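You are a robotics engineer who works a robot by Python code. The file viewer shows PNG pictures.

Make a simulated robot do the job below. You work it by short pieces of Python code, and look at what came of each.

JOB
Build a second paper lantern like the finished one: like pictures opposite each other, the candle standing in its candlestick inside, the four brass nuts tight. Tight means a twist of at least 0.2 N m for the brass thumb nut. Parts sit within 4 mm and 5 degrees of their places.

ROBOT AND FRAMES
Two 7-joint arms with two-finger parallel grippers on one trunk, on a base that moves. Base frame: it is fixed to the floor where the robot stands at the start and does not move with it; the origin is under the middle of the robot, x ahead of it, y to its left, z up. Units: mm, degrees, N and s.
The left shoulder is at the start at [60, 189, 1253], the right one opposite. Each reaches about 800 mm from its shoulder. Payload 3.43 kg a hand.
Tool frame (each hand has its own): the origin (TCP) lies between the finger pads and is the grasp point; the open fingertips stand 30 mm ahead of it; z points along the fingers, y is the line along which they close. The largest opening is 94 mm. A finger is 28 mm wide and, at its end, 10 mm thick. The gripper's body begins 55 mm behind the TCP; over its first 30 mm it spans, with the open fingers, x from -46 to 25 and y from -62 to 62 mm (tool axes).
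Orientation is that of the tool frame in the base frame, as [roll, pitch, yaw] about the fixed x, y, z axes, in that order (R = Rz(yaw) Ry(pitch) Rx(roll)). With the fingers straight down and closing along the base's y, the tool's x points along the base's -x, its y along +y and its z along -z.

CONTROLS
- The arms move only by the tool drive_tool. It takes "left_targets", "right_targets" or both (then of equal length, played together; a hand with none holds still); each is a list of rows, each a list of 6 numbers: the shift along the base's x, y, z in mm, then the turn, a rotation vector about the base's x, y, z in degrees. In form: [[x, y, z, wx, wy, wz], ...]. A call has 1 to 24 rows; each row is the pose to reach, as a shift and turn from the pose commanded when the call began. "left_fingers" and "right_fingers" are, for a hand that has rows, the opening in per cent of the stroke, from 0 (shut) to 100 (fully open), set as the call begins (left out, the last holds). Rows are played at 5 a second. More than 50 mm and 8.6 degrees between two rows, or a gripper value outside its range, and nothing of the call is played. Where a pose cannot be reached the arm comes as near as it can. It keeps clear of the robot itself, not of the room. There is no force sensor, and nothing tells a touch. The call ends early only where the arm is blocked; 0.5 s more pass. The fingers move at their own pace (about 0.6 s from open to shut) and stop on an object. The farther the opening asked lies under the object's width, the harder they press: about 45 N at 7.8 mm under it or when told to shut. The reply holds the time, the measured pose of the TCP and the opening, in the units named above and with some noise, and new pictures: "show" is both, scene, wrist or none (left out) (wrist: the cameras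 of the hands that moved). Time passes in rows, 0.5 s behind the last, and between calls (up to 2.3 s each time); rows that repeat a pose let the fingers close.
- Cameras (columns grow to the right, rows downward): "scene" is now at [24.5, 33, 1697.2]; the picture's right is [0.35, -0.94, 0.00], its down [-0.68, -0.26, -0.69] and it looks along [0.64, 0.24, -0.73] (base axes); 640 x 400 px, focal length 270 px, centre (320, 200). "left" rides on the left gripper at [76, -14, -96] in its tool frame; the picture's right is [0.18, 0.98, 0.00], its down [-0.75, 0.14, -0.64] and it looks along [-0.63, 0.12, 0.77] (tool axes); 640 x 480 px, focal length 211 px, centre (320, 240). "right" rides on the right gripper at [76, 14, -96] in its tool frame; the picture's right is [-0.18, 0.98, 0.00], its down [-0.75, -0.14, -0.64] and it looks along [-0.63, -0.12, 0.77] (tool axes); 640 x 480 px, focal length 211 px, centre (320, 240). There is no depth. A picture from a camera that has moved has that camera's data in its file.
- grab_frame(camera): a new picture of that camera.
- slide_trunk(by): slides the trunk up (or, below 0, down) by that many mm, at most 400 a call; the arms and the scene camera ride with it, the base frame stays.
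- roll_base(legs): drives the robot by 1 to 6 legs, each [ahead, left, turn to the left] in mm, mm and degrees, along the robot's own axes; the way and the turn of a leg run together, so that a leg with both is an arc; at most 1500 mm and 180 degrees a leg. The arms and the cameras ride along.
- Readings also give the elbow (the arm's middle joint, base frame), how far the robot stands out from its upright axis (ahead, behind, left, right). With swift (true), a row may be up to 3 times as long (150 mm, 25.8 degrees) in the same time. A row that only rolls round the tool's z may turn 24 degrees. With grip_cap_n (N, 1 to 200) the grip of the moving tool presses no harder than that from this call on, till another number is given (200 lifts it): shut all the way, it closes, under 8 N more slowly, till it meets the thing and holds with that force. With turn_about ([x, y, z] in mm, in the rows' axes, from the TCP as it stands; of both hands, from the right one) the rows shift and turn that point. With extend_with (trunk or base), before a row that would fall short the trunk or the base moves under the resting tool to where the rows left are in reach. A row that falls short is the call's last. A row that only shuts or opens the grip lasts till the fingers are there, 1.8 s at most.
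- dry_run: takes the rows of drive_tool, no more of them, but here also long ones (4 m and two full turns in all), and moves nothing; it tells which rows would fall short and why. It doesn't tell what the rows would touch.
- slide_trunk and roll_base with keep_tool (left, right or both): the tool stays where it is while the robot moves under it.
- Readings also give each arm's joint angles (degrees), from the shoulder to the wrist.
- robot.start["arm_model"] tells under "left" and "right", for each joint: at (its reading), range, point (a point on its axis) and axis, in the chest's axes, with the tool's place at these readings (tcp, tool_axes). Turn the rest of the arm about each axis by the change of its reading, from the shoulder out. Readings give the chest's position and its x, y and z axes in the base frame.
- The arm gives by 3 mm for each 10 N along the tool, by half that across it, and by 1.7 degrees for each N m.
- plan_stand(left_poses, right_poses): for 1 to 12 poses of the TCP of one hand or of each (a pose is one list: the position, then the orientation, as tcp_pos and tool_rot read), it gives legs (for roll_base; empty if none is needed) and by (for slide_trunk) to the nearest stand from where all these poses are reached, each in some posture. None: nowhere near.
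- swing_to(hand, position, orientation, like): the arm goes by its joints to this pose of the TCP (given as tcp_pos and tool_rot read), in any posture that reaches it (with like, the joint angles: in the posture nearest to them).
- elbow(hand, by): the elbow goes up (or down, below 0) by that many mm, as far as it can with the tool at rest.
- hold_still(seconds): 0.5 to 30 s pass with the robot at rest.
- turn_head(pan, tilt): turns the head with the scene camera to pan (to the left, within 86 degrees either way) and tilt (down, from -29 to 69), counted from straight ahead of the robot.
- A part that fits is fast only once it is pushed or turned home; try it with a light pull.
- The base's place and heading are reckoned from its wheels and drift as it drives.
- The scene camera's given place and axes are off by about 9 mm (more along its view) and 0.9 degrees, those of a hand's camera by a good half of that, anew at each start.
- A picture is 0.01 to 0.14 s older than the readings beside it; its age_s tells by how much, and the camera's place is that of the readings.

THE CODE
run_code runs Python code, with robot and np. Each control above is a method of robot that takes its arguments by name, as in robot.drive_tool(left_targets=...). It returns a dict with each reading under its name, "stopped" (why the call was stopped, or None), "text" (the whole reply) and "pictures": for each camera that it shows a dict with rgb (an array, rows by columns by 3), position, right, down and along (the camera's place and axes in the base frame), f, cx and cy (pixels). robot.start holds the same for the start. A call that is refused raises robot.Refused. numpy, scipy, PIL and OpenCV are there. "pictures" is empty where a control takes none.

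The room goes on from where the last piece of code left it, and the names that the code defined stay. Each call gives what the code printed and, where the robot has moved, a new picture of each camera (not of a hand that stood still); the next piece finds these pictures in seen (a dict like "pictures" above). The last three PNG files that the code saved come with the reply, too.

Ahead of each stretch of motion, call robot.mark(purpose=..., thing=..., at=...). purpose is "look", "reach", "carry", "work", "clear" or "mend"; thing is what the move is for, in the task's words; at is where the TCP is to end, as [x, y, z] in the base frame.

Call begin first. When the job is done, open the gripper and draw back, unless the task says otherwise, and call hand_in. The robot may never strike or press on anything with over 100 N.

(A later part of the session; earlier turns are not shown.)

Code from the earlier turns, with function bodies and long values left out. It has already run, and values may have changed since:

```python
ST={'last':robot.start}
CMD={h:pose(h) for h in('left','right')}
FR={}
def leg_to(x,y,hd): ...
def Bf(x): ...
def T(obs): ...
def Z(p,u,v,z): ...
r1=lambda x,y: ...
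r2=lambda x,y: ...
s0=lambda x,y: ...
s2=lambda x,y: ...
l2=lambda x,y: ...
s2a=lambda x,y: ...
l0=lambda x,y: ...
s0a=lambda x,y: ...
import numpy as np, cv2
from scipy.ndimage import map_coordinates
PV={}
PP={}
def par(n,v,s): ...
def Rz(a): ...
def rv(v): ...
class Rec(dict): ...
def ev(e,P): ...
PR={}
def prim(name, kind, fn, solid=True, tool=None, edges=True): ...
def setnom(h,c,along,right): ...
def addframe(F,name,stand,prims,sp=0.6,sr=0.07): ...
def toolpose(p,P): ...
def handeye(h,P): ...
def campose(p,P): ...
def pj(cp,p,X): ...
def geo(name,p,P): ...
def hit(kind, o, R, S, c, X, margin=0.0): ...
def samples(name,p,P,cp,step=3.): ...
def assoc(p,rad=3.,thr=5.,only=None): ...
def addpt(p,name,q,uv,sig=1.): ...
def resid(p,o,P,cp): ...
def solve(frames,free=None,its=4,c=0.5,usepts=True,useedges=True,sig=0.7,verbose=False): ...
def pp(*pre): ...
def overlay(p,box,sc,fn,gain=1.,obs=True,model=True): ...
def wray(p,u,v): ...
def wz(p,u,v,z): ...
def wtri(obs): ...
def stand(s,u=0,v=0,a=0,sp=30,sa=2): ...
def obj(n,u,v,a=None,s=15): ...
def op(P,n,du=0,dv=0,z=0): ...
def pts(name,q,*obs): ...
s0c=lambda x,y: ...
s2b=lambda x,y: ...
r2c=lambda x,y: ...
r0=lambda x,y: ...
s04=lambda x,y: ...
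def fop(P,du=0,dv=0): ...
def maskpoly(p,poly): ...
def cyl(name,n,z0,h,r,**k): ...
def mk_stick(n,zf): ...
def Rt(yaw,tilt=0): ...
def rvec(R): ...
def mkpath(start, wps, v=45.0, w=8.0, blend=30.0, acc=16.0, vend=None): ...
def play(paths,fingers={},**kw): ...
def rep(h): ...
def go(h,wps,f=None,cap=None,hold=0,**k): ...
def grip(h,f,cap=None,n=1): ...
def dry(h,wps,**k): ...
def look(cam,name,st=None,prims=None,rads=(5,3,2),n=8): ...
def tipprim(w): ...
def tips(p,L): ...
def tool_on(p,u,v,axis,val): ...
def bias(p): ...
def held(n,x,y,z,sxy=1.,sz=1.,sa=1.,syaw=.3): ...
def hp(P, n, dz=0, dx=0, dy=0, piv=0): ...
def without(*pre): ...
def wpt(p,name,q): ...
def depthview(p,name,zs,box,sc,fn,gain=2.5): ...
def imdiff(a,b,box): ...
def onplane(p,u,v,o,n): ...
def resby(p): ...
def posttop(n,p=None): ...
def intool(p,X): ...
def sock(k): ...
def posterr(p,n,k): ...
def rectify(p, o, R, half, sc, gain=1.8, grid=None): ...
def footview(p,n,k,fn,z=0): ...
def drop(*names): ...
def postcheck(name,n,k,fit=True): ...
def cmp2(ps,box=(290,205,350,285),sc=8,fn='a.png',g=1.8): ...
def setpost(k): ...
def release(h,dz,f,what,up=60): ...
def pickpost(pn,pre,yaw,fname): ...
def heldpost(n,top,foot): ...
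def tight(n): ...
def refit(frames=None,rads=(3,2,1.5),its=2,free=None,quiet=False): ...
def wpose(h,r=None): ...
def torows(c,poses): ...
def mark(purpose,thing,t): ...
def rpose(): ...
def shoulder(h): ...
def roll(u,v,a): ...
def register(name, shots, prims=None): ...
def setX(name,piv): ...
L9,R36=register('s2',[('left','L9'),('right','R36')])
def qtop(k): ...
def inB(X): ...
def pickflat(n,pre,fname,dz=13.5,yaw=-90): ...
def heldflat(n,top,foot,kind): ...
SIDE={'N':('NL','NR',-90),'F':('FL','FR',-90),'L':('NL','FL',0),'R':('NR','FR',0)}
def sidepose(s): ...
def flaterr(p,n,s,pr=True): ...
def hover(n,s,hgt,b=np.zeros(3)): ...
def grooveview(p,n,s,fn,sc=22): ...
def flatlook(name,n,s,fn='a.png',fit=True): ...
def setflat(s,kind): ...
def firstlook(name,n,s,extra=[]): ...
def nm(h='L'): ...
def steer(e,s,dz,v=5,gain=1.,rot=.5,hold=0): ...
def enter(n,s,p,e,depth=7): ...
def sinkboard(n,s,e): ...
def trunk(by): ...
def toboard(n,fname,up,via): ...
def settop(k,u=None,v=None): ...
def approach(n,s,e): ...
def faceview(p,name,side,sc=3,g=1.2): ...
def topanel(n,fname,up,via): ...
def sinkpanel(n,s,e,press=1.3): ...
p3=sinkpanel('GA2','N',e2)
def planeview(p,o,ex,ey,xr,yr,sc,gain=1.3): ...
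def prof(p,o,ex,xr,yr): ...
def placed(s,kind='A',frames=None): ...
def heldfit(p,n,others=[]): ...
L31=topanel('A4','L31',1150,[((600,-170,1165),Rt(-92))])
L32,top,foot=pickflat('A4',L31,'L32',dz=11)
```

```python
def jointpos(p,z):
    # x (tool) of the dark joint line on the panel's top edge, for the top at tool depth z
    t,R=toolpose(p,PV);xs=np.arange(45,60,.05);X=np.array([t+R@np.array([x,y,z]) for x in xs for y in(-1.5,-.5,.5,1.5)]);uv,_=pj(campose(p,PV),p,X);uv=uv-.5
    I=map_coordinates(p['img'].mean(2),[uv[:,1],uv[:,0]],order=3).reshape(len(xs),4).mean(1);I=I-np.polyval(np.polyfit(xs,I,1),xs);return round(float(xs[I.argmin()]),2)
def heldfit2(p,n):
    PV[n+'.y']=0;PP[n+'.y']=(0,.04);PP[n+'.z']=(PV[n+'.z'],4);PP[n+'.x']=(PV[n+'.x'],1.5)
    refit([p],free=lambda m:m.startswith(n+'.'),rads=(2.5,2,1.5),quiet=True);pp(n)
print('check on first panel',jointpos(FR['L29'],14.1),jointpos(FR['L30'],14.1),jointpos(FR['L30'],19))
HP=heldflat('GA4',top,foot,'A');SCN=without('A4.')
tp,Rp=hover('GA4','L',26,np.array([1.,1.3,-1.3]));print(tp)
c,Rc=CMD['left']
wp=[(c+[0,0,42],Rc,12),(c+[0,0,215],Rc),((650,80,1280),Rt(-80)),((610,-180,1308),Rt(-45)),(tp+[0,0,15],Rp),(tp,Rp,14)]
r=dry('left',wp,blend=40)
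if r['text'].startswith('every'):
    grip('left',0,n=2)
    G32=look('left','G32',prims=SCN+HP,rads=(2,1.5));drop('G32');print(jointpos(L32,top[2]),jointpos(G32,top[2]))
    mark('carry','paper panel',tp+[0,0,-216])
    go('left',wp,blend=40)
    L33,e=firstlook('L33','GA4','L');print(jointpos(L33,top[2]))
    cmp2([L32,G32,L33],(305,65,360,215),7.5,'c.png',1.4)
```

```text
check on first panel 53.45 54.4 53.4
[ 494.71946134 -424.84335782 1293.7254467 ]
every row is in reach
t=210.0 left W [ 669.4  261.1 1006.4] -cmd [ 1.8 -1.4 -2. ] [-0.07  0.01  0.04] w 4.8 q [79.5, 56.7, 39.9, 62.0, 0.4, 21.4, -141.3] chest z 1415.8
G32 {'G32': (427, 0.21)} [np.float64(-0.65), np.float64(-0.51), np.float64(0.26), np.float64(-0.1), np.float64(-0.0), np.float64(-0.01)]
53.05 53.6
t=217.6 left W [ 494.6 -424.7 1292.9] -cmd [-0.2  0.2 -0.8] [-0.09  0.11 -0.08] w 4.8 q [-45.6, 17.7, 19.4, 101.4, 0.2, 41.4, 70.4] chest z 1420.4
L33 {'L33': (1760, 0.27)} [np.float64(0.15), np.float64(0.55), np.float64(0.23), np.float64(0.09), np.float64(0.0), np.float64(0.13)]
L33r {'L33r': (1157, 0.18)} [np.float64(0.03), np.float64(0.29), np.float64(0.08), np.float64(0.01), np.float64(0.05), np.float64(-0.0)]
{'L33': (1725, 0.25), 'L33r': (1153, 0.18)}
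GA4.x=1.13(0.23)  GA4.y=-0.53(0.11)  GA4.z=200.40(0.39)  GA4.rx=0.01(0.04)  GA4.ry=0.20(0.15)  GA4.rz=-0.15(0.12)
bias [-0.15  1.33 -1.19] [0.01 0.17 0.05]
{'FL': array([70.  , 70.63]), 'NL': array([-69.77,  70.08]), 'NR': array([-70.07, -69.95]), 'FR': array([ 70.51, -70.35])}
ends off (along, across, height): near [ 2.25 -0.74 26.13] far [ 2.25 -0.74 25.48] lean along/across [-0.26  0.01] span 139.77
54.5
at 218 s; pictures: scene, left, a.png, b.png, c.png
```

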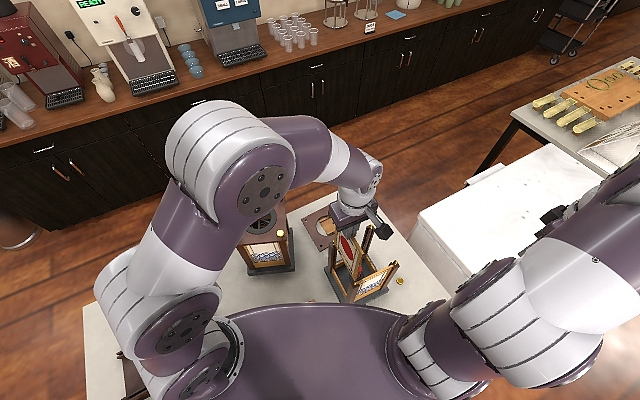

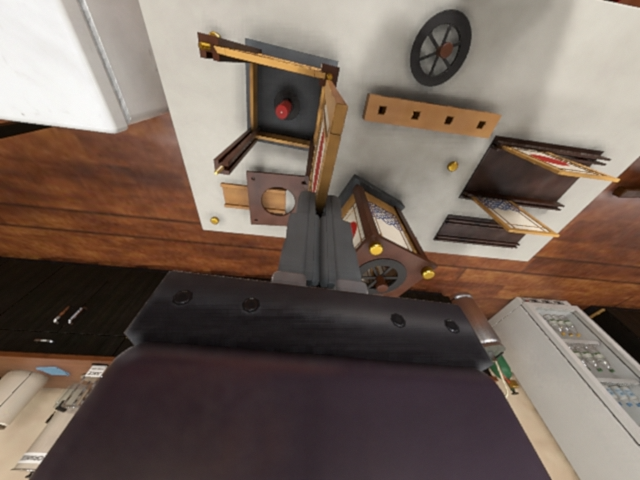

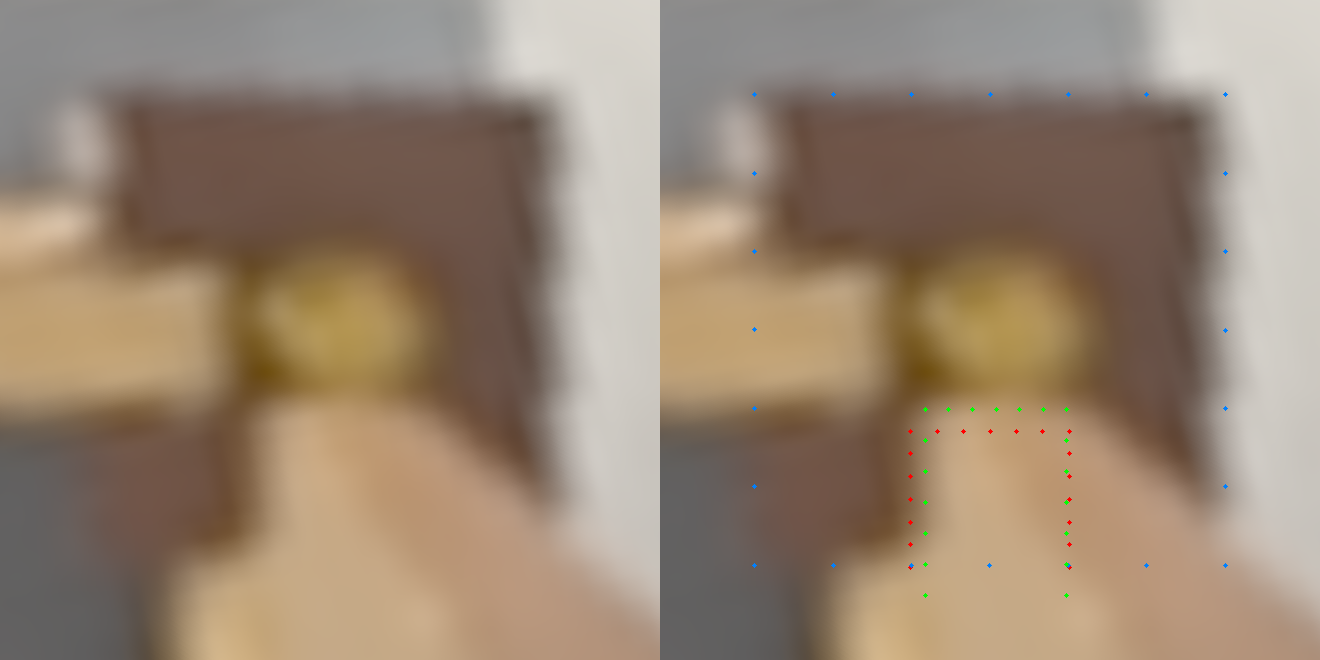

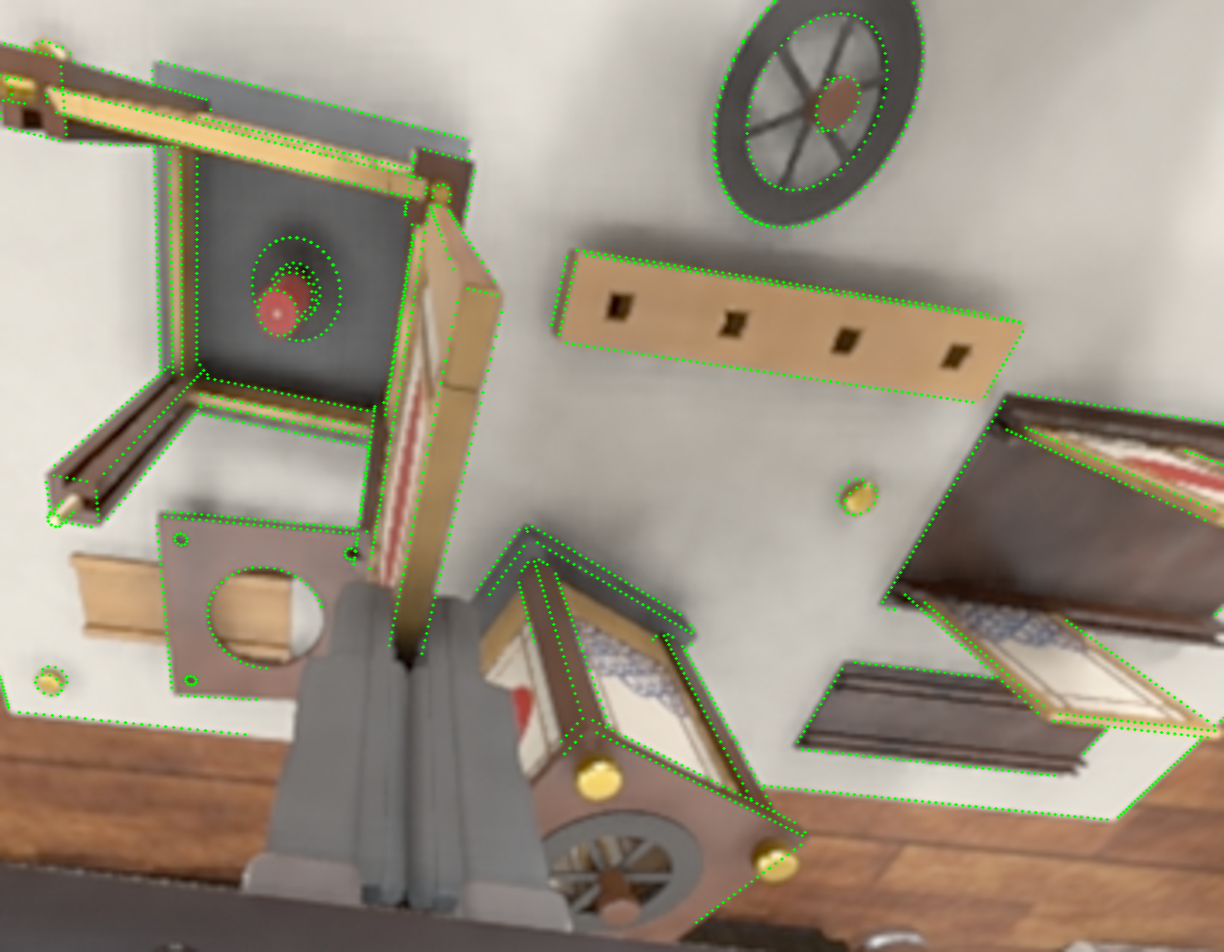

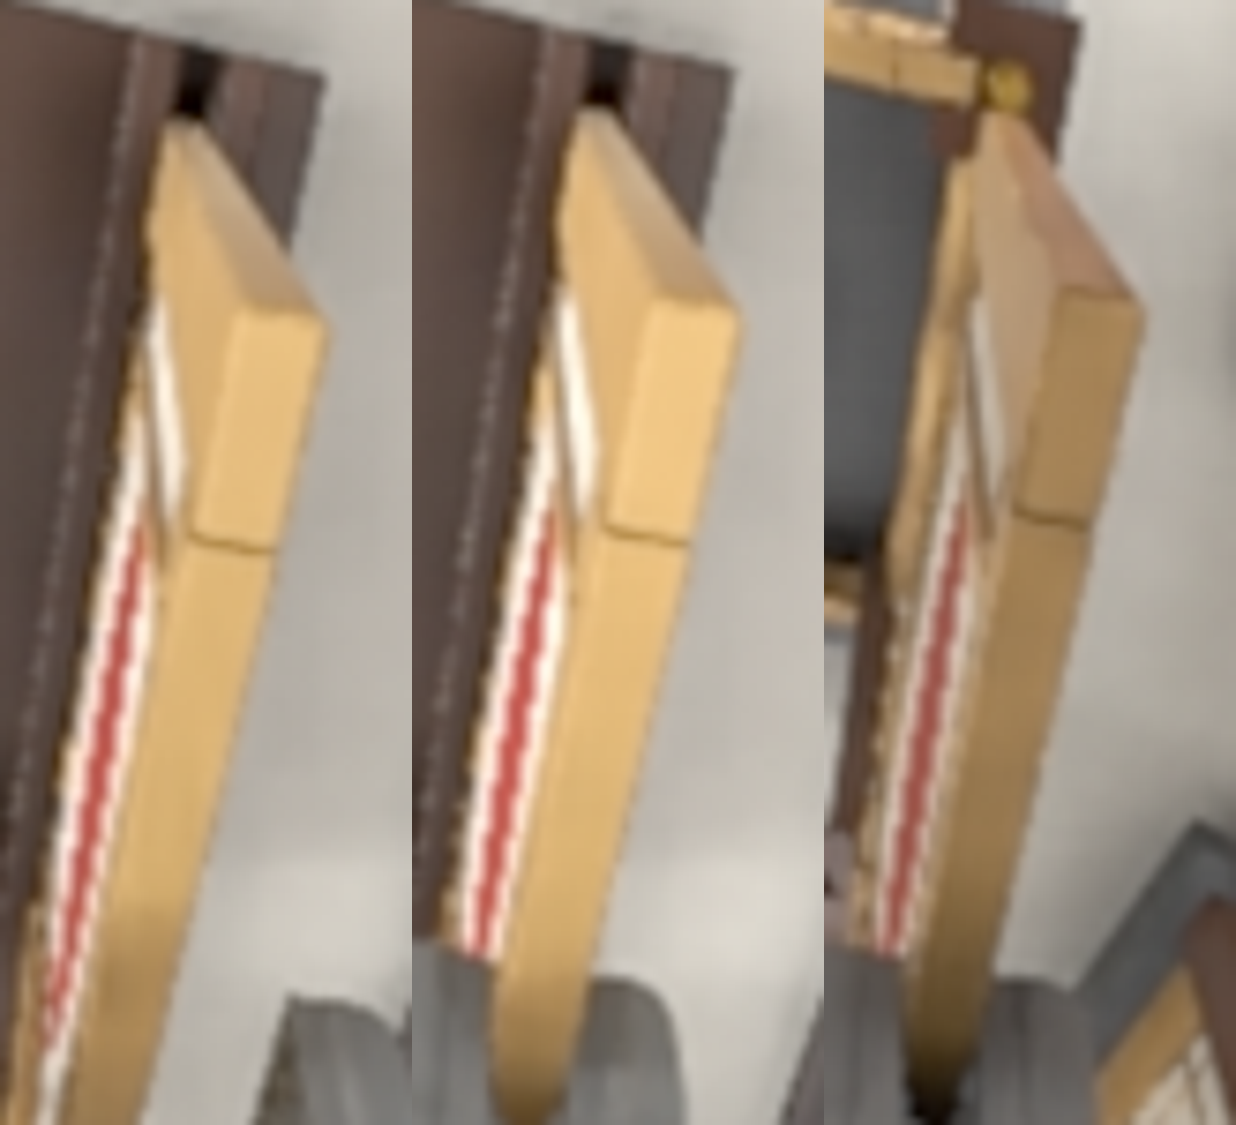

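```python
par('GA4.z',204.6,.6);heldfit2(L33,'GA4')
e=flaterr(L33,'GA4','L')
p,e=approach('GA4','L',e)
_=overlay(p,(260,30,440,230),5,'b.png',1.5)
```

```text
GA4.x=0.59(0.29)  GA4.y=-0.01(0.04)  GA4.z=207.06(0.97)  GA4.rx=0.04(0.04)  GA4.ry=0.25(0.16)  GA4.rz=0.02(0.12)
ends off (along, across, height): near [ 1.92 -0.11 19.53] far [ 1.92 -0.5  18.76] lean along/across [-0.31  0.04] span 139.77
t=219.0 left W [ 497.4 -424.5 1276.9] -cmd [ 1.1  0.2 -1.4] [ 0.01  0.11 -0.16] w 4.8 q [-45.3, 19.3, 20.5, 101.0, 0.2, 39.1, 70.1] chest z 1420.4
L118 {'L118': (1755, 0.24)} [np.float64(-0.34), np.float64(-0.28), np.float64(0.74), np.float64(-0.0), np.float64(0.03), np.float64(0.07)]
bias [ 0.66  0.19 -1.22] [ 0.05  0.18 -0.04]
ends off (along, across, height): near [-0.5  -0.64  4.05] far [-0.5  -1.18  3.25] lean along/across [-0.33 -0.  ] span 139.83
t=219.7 left W [ 496.8 -423.7 1275.2] -cmd [ 0.9  0.2 -1.6] [ 0.01  0.11 -0.28] w 4.8 q [-45.2, 19.1, 20.7, 101.4, 0.2, 38.7, 69.9] chest z 1420.4
L119 {'L119': (1758, 0.23)} [np.float64(-0.18), np.float64(0.72), np.float64(0.54), np.float64(0.09), np.float64(0.03), np.float64(0.11)]
bias [ 1.12  1.06 -0.84] [ 0.04  0.19 -0.17]
ends off (along, across, height): near [-0.47  1.02  2.98] far [-0.47  0.44  2.17] lean along/across [-0.33  0.01] span 139.89
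at 220 s; pictures: scene, left, a.png, b.png
```

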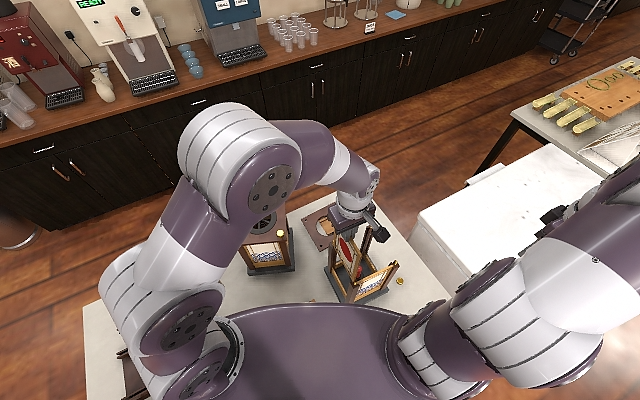

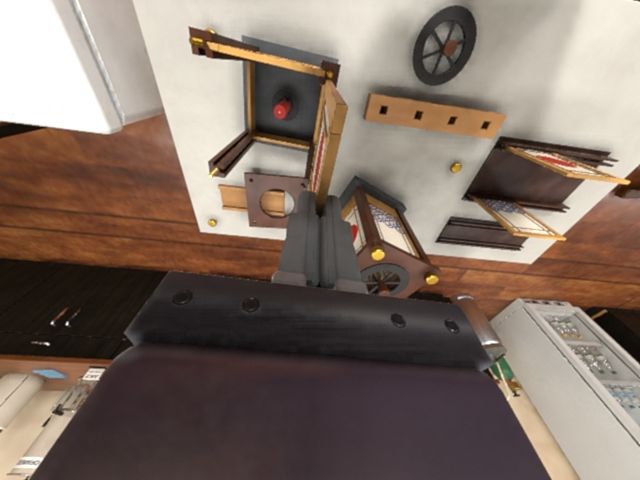

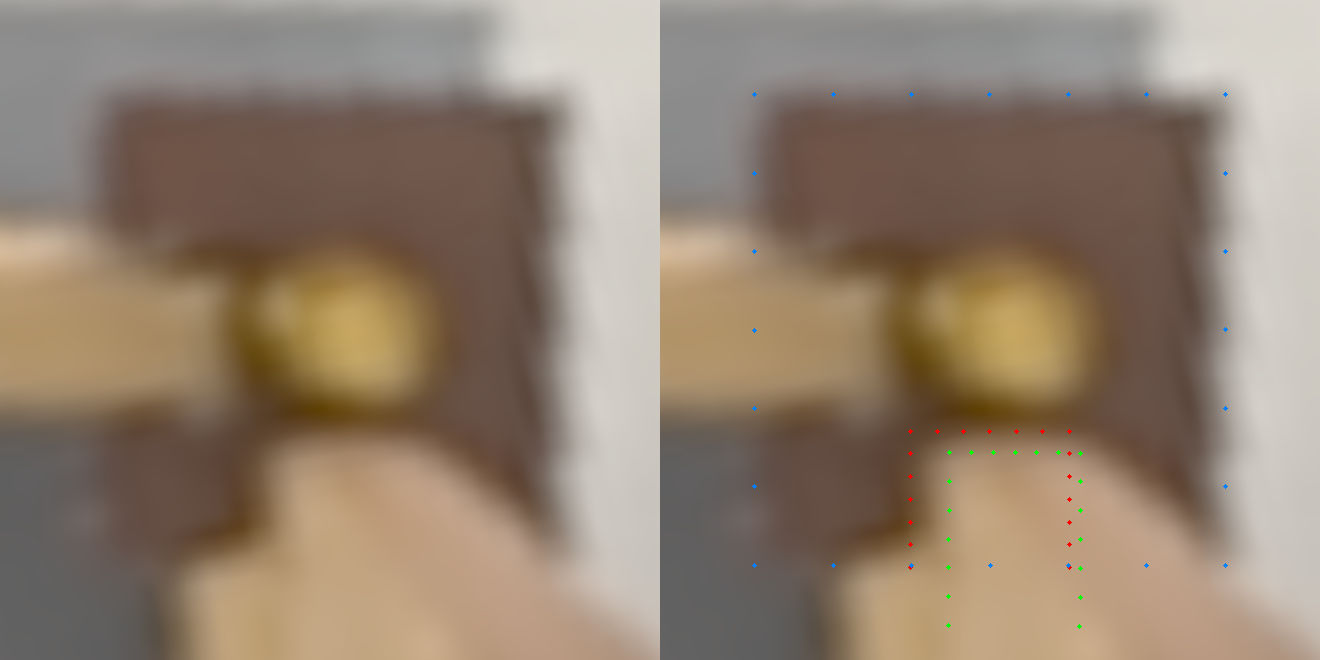

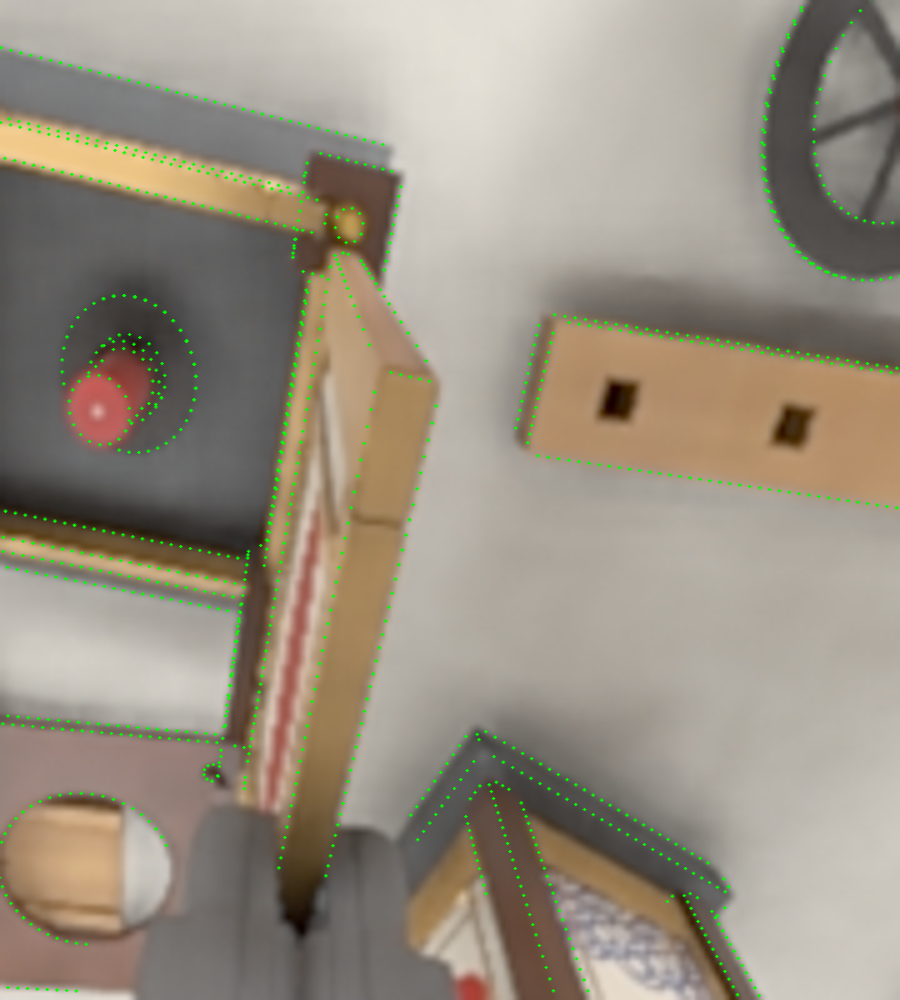

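```python
e[:,0]+=.45
p2,e2,ok=enter('GA4','L',p,e,depth=9);print(ok)
```

```text
t=221.1 left W [ 497.7 -425.3 1265.4] -cmd [ 1.9 -0.9 -0.2] [0.12 0.2  0.09] w 4.8 q [-45.2, 20.5, 21.4, 100.9, 0.1, 37.1, 70.5] chest z 1420.4
L120 {'L120': (1773, 0.23)} [np.float64(-0.21), np.float64(0.85), np.float64(-0.0), np.float64(0.09), np.float64(0.03), np.float64(0.1)]
bias [ 1.3   0.61 -1.3 ] [0.16 0.18 0.2 ]
ends off (along, across, height): near [-0.66 -0.1  -8.65] far [-0.65  0.48 -9.46] lean along/across [-0.33 -0.11] span 139.86
z lag -0.46 slip x,z,ry [np.float64(-0.14), np.float64(0.2), np.float64(0.16)]
True
at 221 s; pictures: scene, left, a.png, b.png
```

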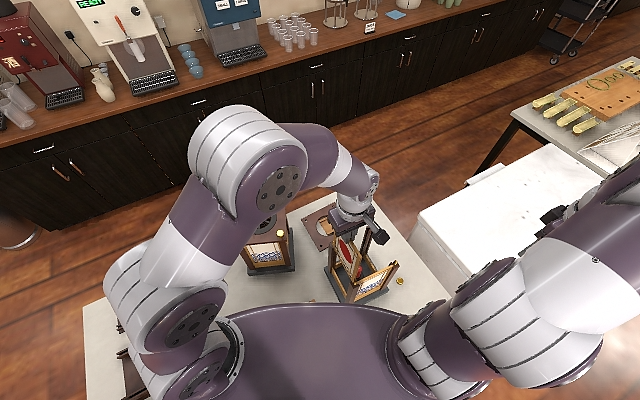

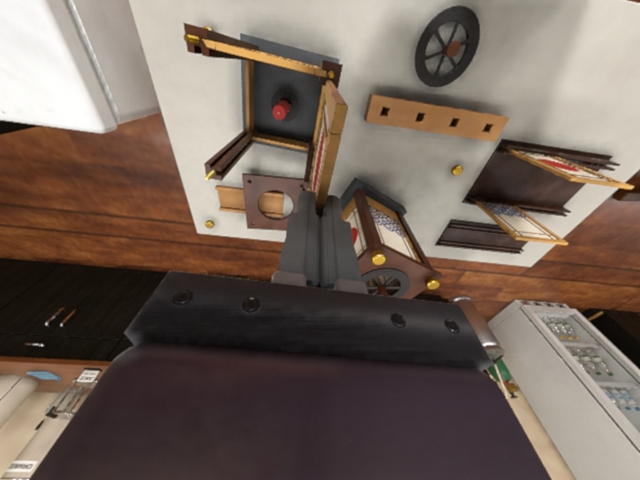

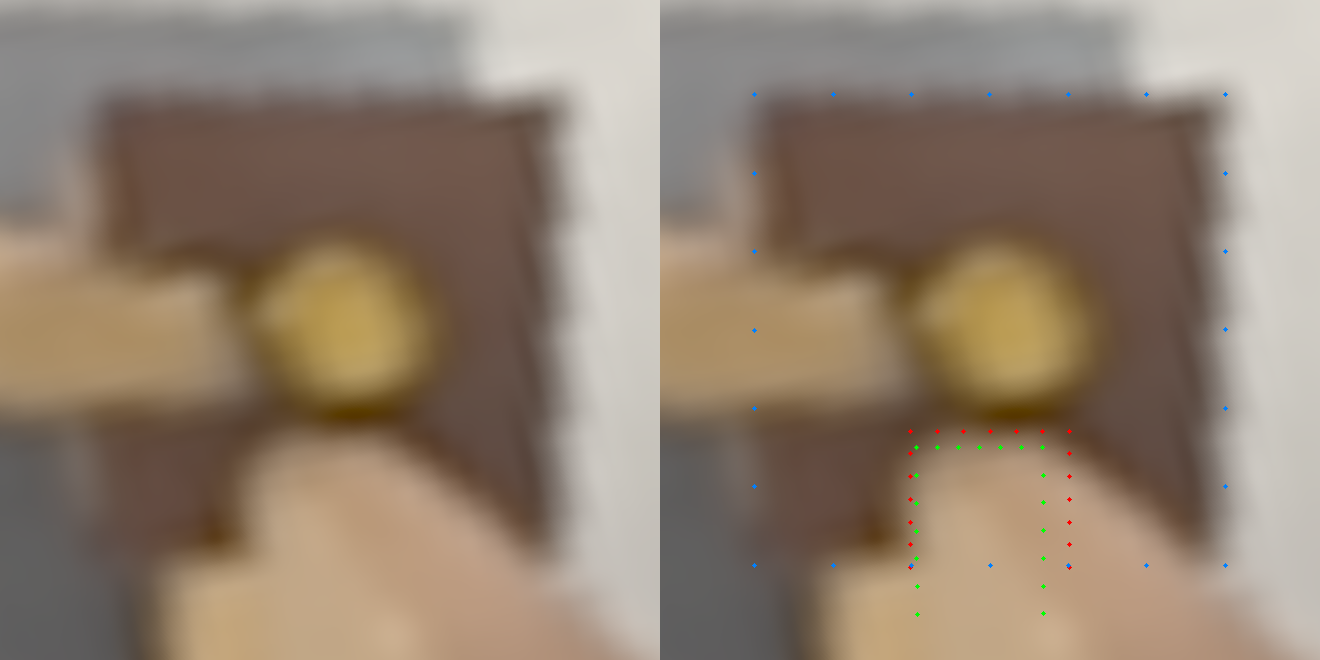

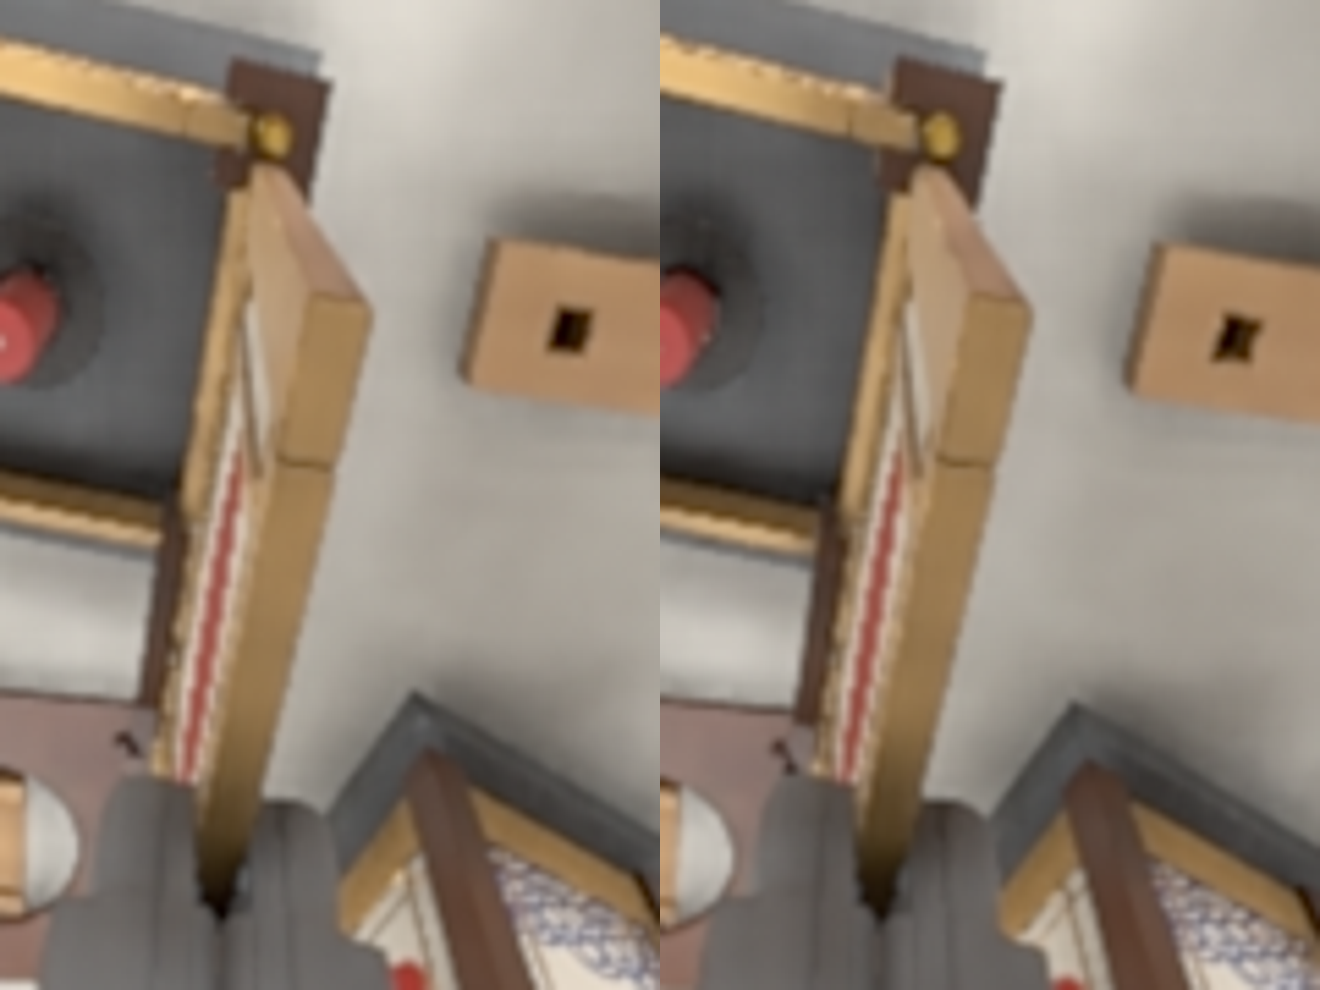

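```python
def sinkpanel(n,s,p,e,press=2.5,k=.7):
    c,Rp=CMD['left'];m,R,L=sidepose(s);mean=e.mean(0);o,Rb,S=geo(n+'.box',p,PV);w=np.degrees(np.cross(Rb[:,2],[0,0,1.]))*k;Q=rv(w)
    arm=toolpose(p,PV)[0]-o;c2=c+(Q@arm-arm)-.6*(R[:,0]*mean[0]+R[:,1]*mean[1]);Rp=Q@Rp;D=PV['A.h']+mean[2]
    go('left',[(c2+[0,0,-40],Rp,24),(c2+[0,0,-D+9],Rp,24),(c2+[0,0,-D-press],Rp,5)],v=24,acc=7,blend=3)
    p=look('left',nm(),prims=SCN+HP,rads=(2.5,1.5));drop(p['name']);print('bias',*[x.round(2) for x in bias(p)])
    print('top of panel vs post tops',[round(float(wpt(p,n+'.box',(q,0,1))[2]-qtop(k)[2]),2) for q,k in zip((1,-1),SIDE[s][:2])]);flaterr(p,n,s)
    _=overlay(p,(200,20,560,300),3.4,'b.png',1.5);return p
p3=sinkpanel('GA4','L',p2,e2)
```

```text
t=223.7 left W [ 495.8 -425.2 1080.7] -cmd [ 1.2 -1.1 -1.3] [0.18 0.03 0.09] w 4.8 q [-45.6, 44.6, 31.2, 89.1, -1.0, 15.0, 72.0] chest z 1420.4
L121 {'L121': (1873, 0.26)} [np.float64(-0.5), np.float64(0.51), np.float64(0.83), np.float64(-0.08), np.float64(-0.0), np.float64(0.08)]
bias [ 1.41  0.44 -0.63] [ 0.08 -0.    0.15]
top of panel vs post tops [-1.89, -1.76]
ends off (along, across, height): near [  -1.05   -0.54 -192.06] far [-1.0500e+00 -7.0000e-02 -1.9192e+02] lean along/across [0.08 0.03] span 139.86
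at 224 s; pictures: scene, left, b.png
```

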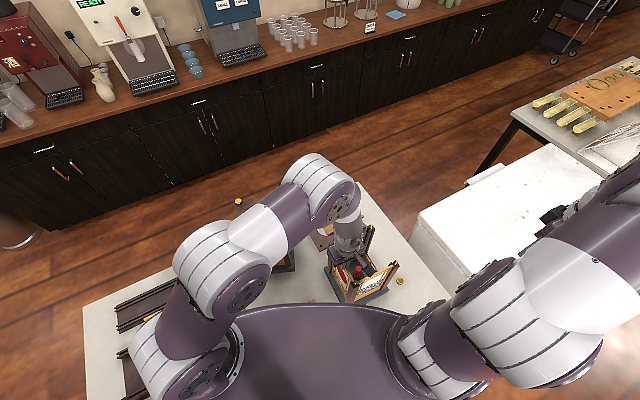

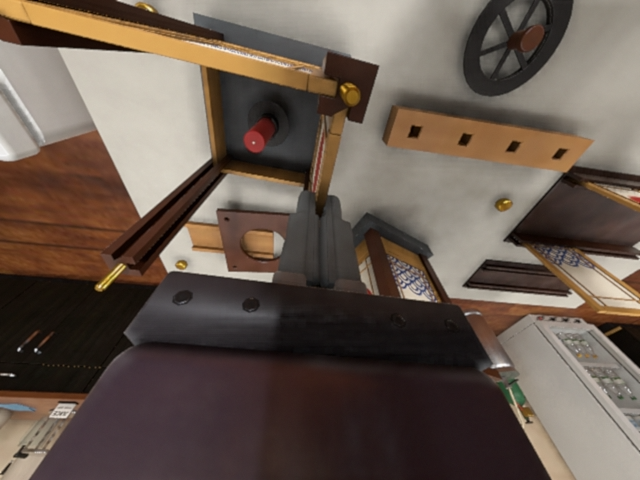

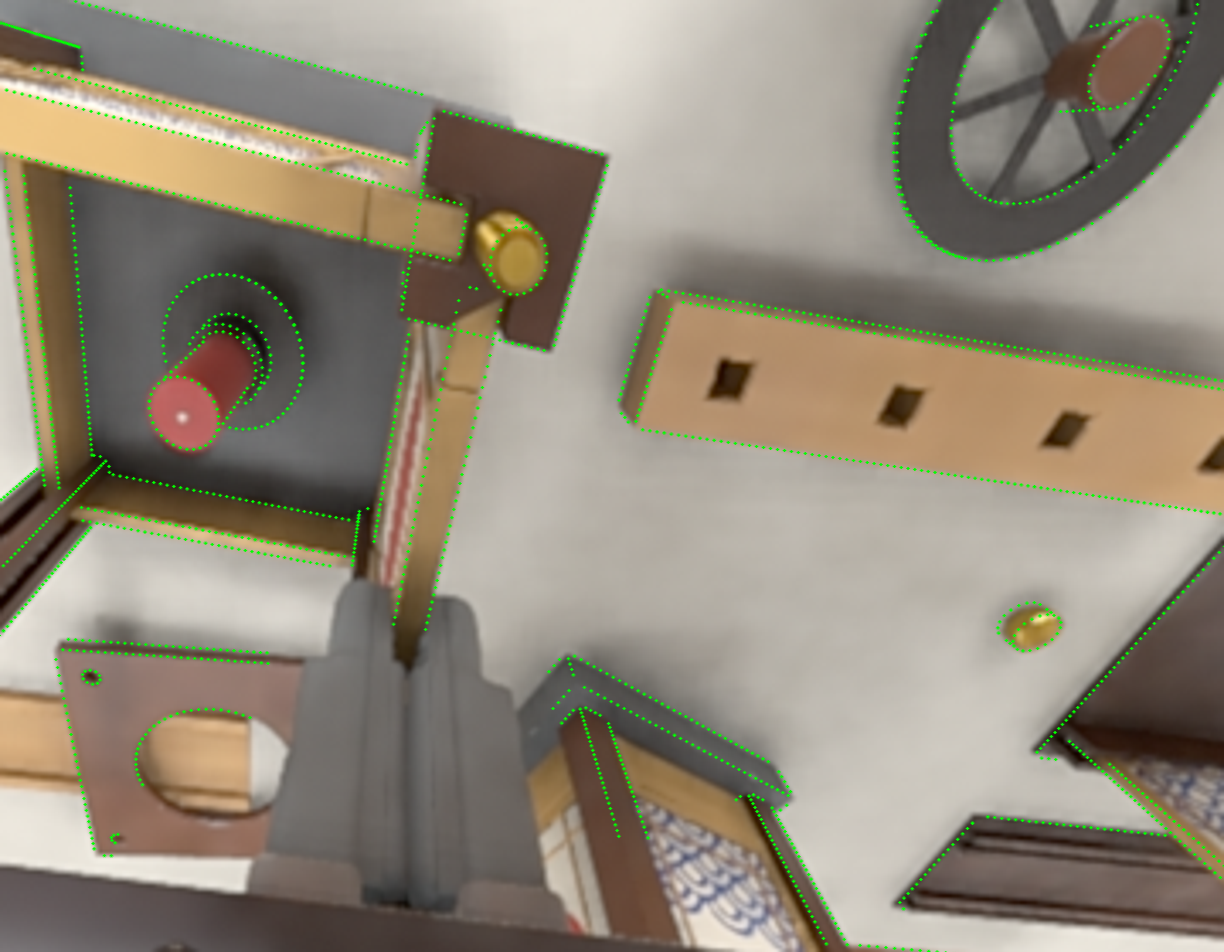

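```python
print(ST['last']['text'])
c,R=CMD['left'];mark('clear','paper panel',c+[0,0,70])
grip('left',30,n=2)
p4,pr4=placed('L');PR['ZAL.box']['wt']=.3
_=overlay(p4,(200,20,560,300),3.4,'b.png',1.5)
```

```text
time_s: 223.7
left_tcp_pos: [651.1, 51.2, 1080.7]
left_tool_rot: [179.9, 0.3, -138.9]
left_width: 4.8
left_joint angles: [-45.6, 44.6, 31.2, 89.1, -1.0, 15.0, 72.0]
left_elbow: [560.6, 105.1, 1540.1]
right_tcp_pos: [685.8, -349.5, 1331.2]
right_tool_rot: [180.0, 0.1, -141.7]
right_width: 46.1
right_joint angles: [56.6, 5.3, 25.0, 103.1, 0.1, 46.6, -79.3]
right_elbow: [521.3, -201.0, 1699.4]
left joints allow a turn about the tool's z of: [240.0, -100.0]
trunk travel left (down, up): [-992.0, -2.0]
robot x, y, heading: [317.1, 42.4, 15.6]
stands out: [378.0, 264.0, 279.0, 534.0]
chest position: [317.9, 40.9, 1420.4]
chest axes: [[0.9624, 0.2715, -0.0009], [-0.2715, 0.9624, 0.0016], [0.0013, -0.0013, 1.0]]
head pan, tilt: [0.0, 55.9]
t=224.4 left W [ 495.8 -425.3 1080.9] -cmd [ 1.1 -1.1 -1.1] [0.28 0.02 0.09] w 29.6 q [-45.7, 44.6, 31.1, 89.0, -1.0, 15.1, 72.0] chest z 1420.4
L122 {'L122': (1955, 0.29)} [np.float64(-0.54), np.float64(-0.04), np.float64(0.54), np.float64(-0.02), np.float64(0.02), np.float64(0.06)]
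L123 {'L123': (1163, 0.17)} [np.float64(0.05), np.float64(0.28), np.float64(0.07), np.float64(-0.0), np.float64(0.03), np.float64(0.03)]
ZAL.a=0.00(0.70)  ZAL.c=-0.27(0.11)  ZAL.z=-0.46(0.58)
bias [ 1.3  -0.29 -0.77] [0.24 0.03 0.14]
at 224 s; pictures: scene, left, b.png
```

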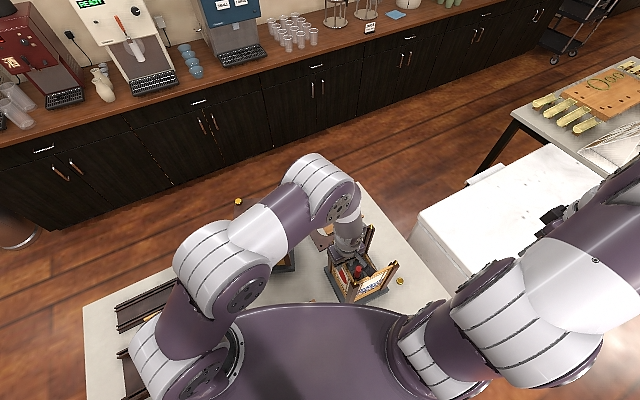

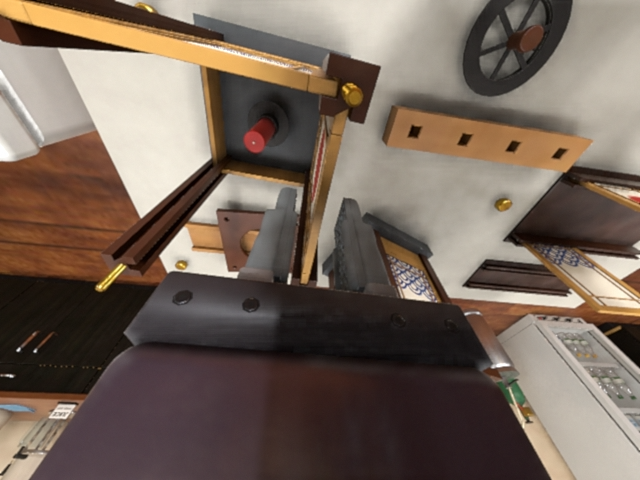

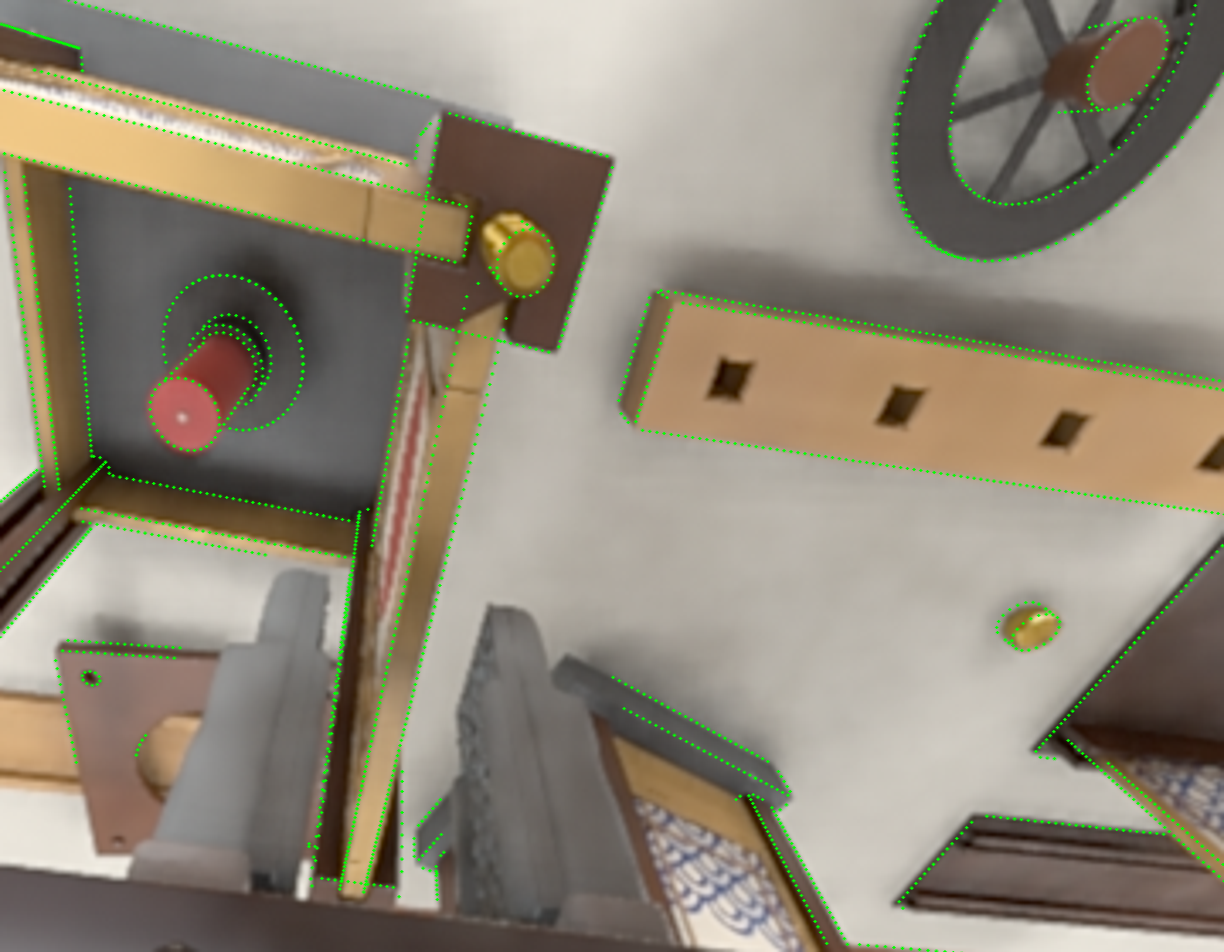

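```python
c,R=CMD['left'];go('left',[(c+[0,0,75],R)],v=35)
tA=wpt(L9,'A3.box',(0,0,1));mark('reach','paper panel',tA+[0,0,11])
print(rpose());roll(255,-260,-30)
ps=register('s3',[('left','L34'),('right','R34b')])
_=overlay(ps[0],(0,0,640,330),2,'a.png',1.4);_=overlay(ps[1],(320,40,640,330),3.5,'b.png',1.4)
```

```text
t=225.6 left W [ 496.4 -426.1 1155.6] -cmd [ 1.8 -1.9 -1.4] [0.28 0.02 0.09] w 29.6 q [-45.6, 33.1, 28.7, 95.8, -0.7, 22.3, 71.7] chest z 1420.4
(array([ 254.99283223, -193.65143084]), np.float64(-29.787735635586724))
leg [ 33.1 -57.5  -0.2]
stopped None robot (array([ 253.68171138, -251.55592947]), np.float64(-29.787735635586724)) 227.2
{'L34': (1650, 0.21), 'R34b': (1111, 0.13)}
s3.u=0.54(0.55)  s3.v=0.01(0.47)  s3.a=-0.33(0.05)
robot (array([ 253.82955599, -252.14142447]), np.float64(-29.72727927541519)) shoulders [ 400. -118.] [ 212. -446.]
at 227 s; pictures: scene, right, left, a.png, b.png
```

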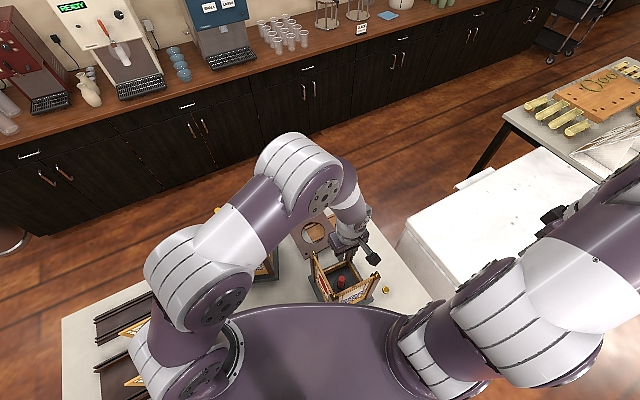

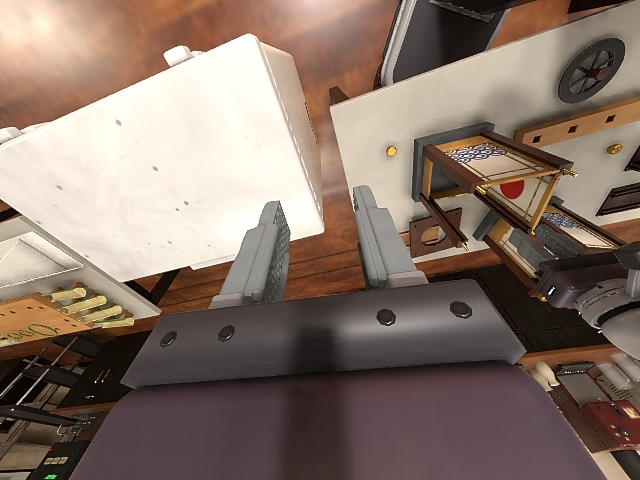

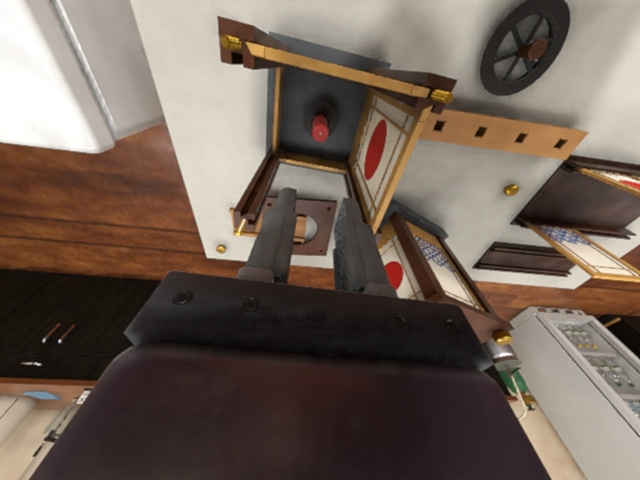

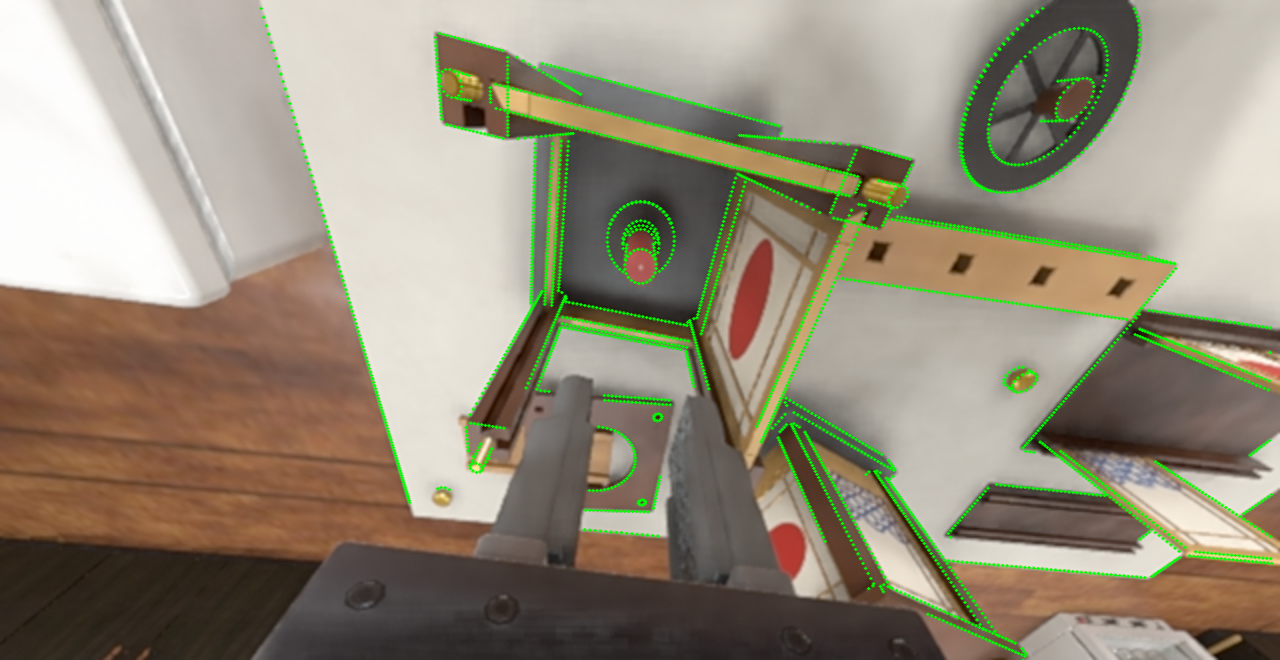

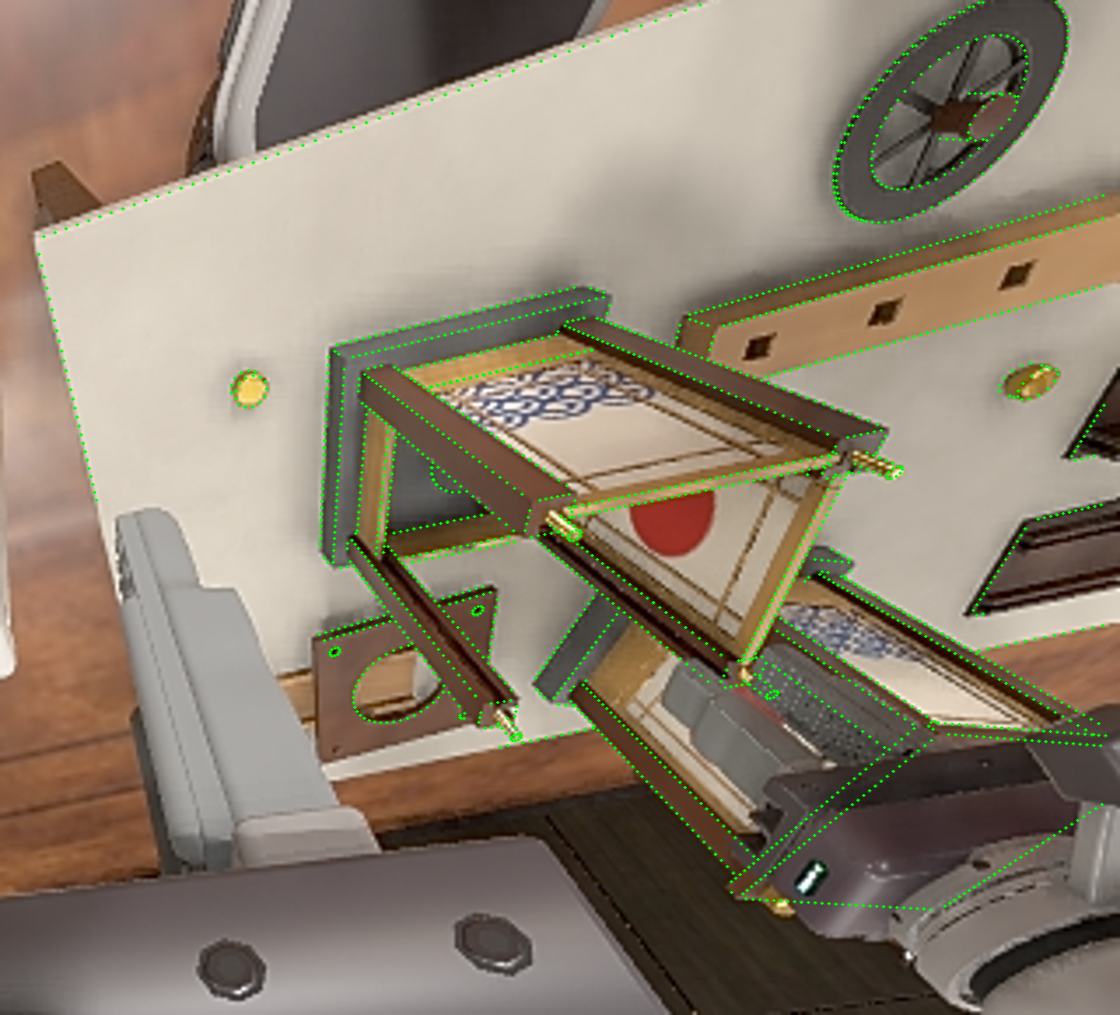

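```python
def topanel2(n,fname,via):
    tA=wpt(L9,n+'.box',(0,0,1));Rg=Rt(-90+PV[n+'.a'])
    wp=via+[(tA+[0,0,105],Rg),(tA+[0,0,68],Rg,25)]
    r=dry('left',wp+[(tA+[0,0,11],Rg)]);assert r['text'].startswith('every')
    mark('reach','paper panel',tA+[0,0,11]);go('left',wp,blend=26,f=30)
    for q,s in dict(u=1,v=1,a=.2,t=.3).items(): PP[n+'.'+q]=(PV[n+'.'+q],s)
    p=look('left',fname);refit([p],rads=(2,1.5),free=lambda m:m.startswith((n+'.',fname+'.')),quiet=True);print(bias(p));pp(n);return p
L35=topanel2('A3','L35',[((615,-200,1160),Rt(-50))])
L36,top,foot=pickflat('A3',L35,'L36',dz=11)
_=overlay(L36,(200,20,460,300),3.6,'a.png',1.4)
```

```text
every row is in reach
t=231.9 left W [ 668.   106.4 1066.2] -cmd [1.9 2.8 2.7] [-0.19  0.6   0.1 ] w 29.6 q [70.6, 36.9, 47.5, 81.9, -1.0, 14.2, -130.7] chest z 1418.0
L35 {'L35': (972, 0.21)} [np.float64(0.44), np.float64(0.9), np.float64(0.18), np.float64(0.05), np.float64(0.07), np.float64(0.09)]
(array([3.31076735, 4.92103193, 2.55034609]), array([-0.06310163,  0.66102832,  0.20665539]))
A3.u=666.37(0.14)  A3.v=103.30(0.27)  A3.a=-1.18(0.09)  A3.t=0.05(0.14)
t=233.7 left W [ 663.9  103.5 1006.1] -cmd [0.2 4.2 1.6] [-0.04  0.4  -0.03] w 29.6 q [70.6, 47.5, 48.6, 75.0, 0.3, 8.9, -132.5] chest z 1418.0
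L36 {'L36': (979, 0.29)} [np.float64(1.29), np.float64(0.04), np.float64(-0.38), np.float64(-0.02), np.float64(0.13), np.float64(-0.12)]
top [-0.6   0.83 11.03] foot [ -0.51   1.39 201.19] ends [64.34  0.45 11.  ] [-65.54   1.21  11.06]
at 234 s; pictures: scene, right, left, a.png
```

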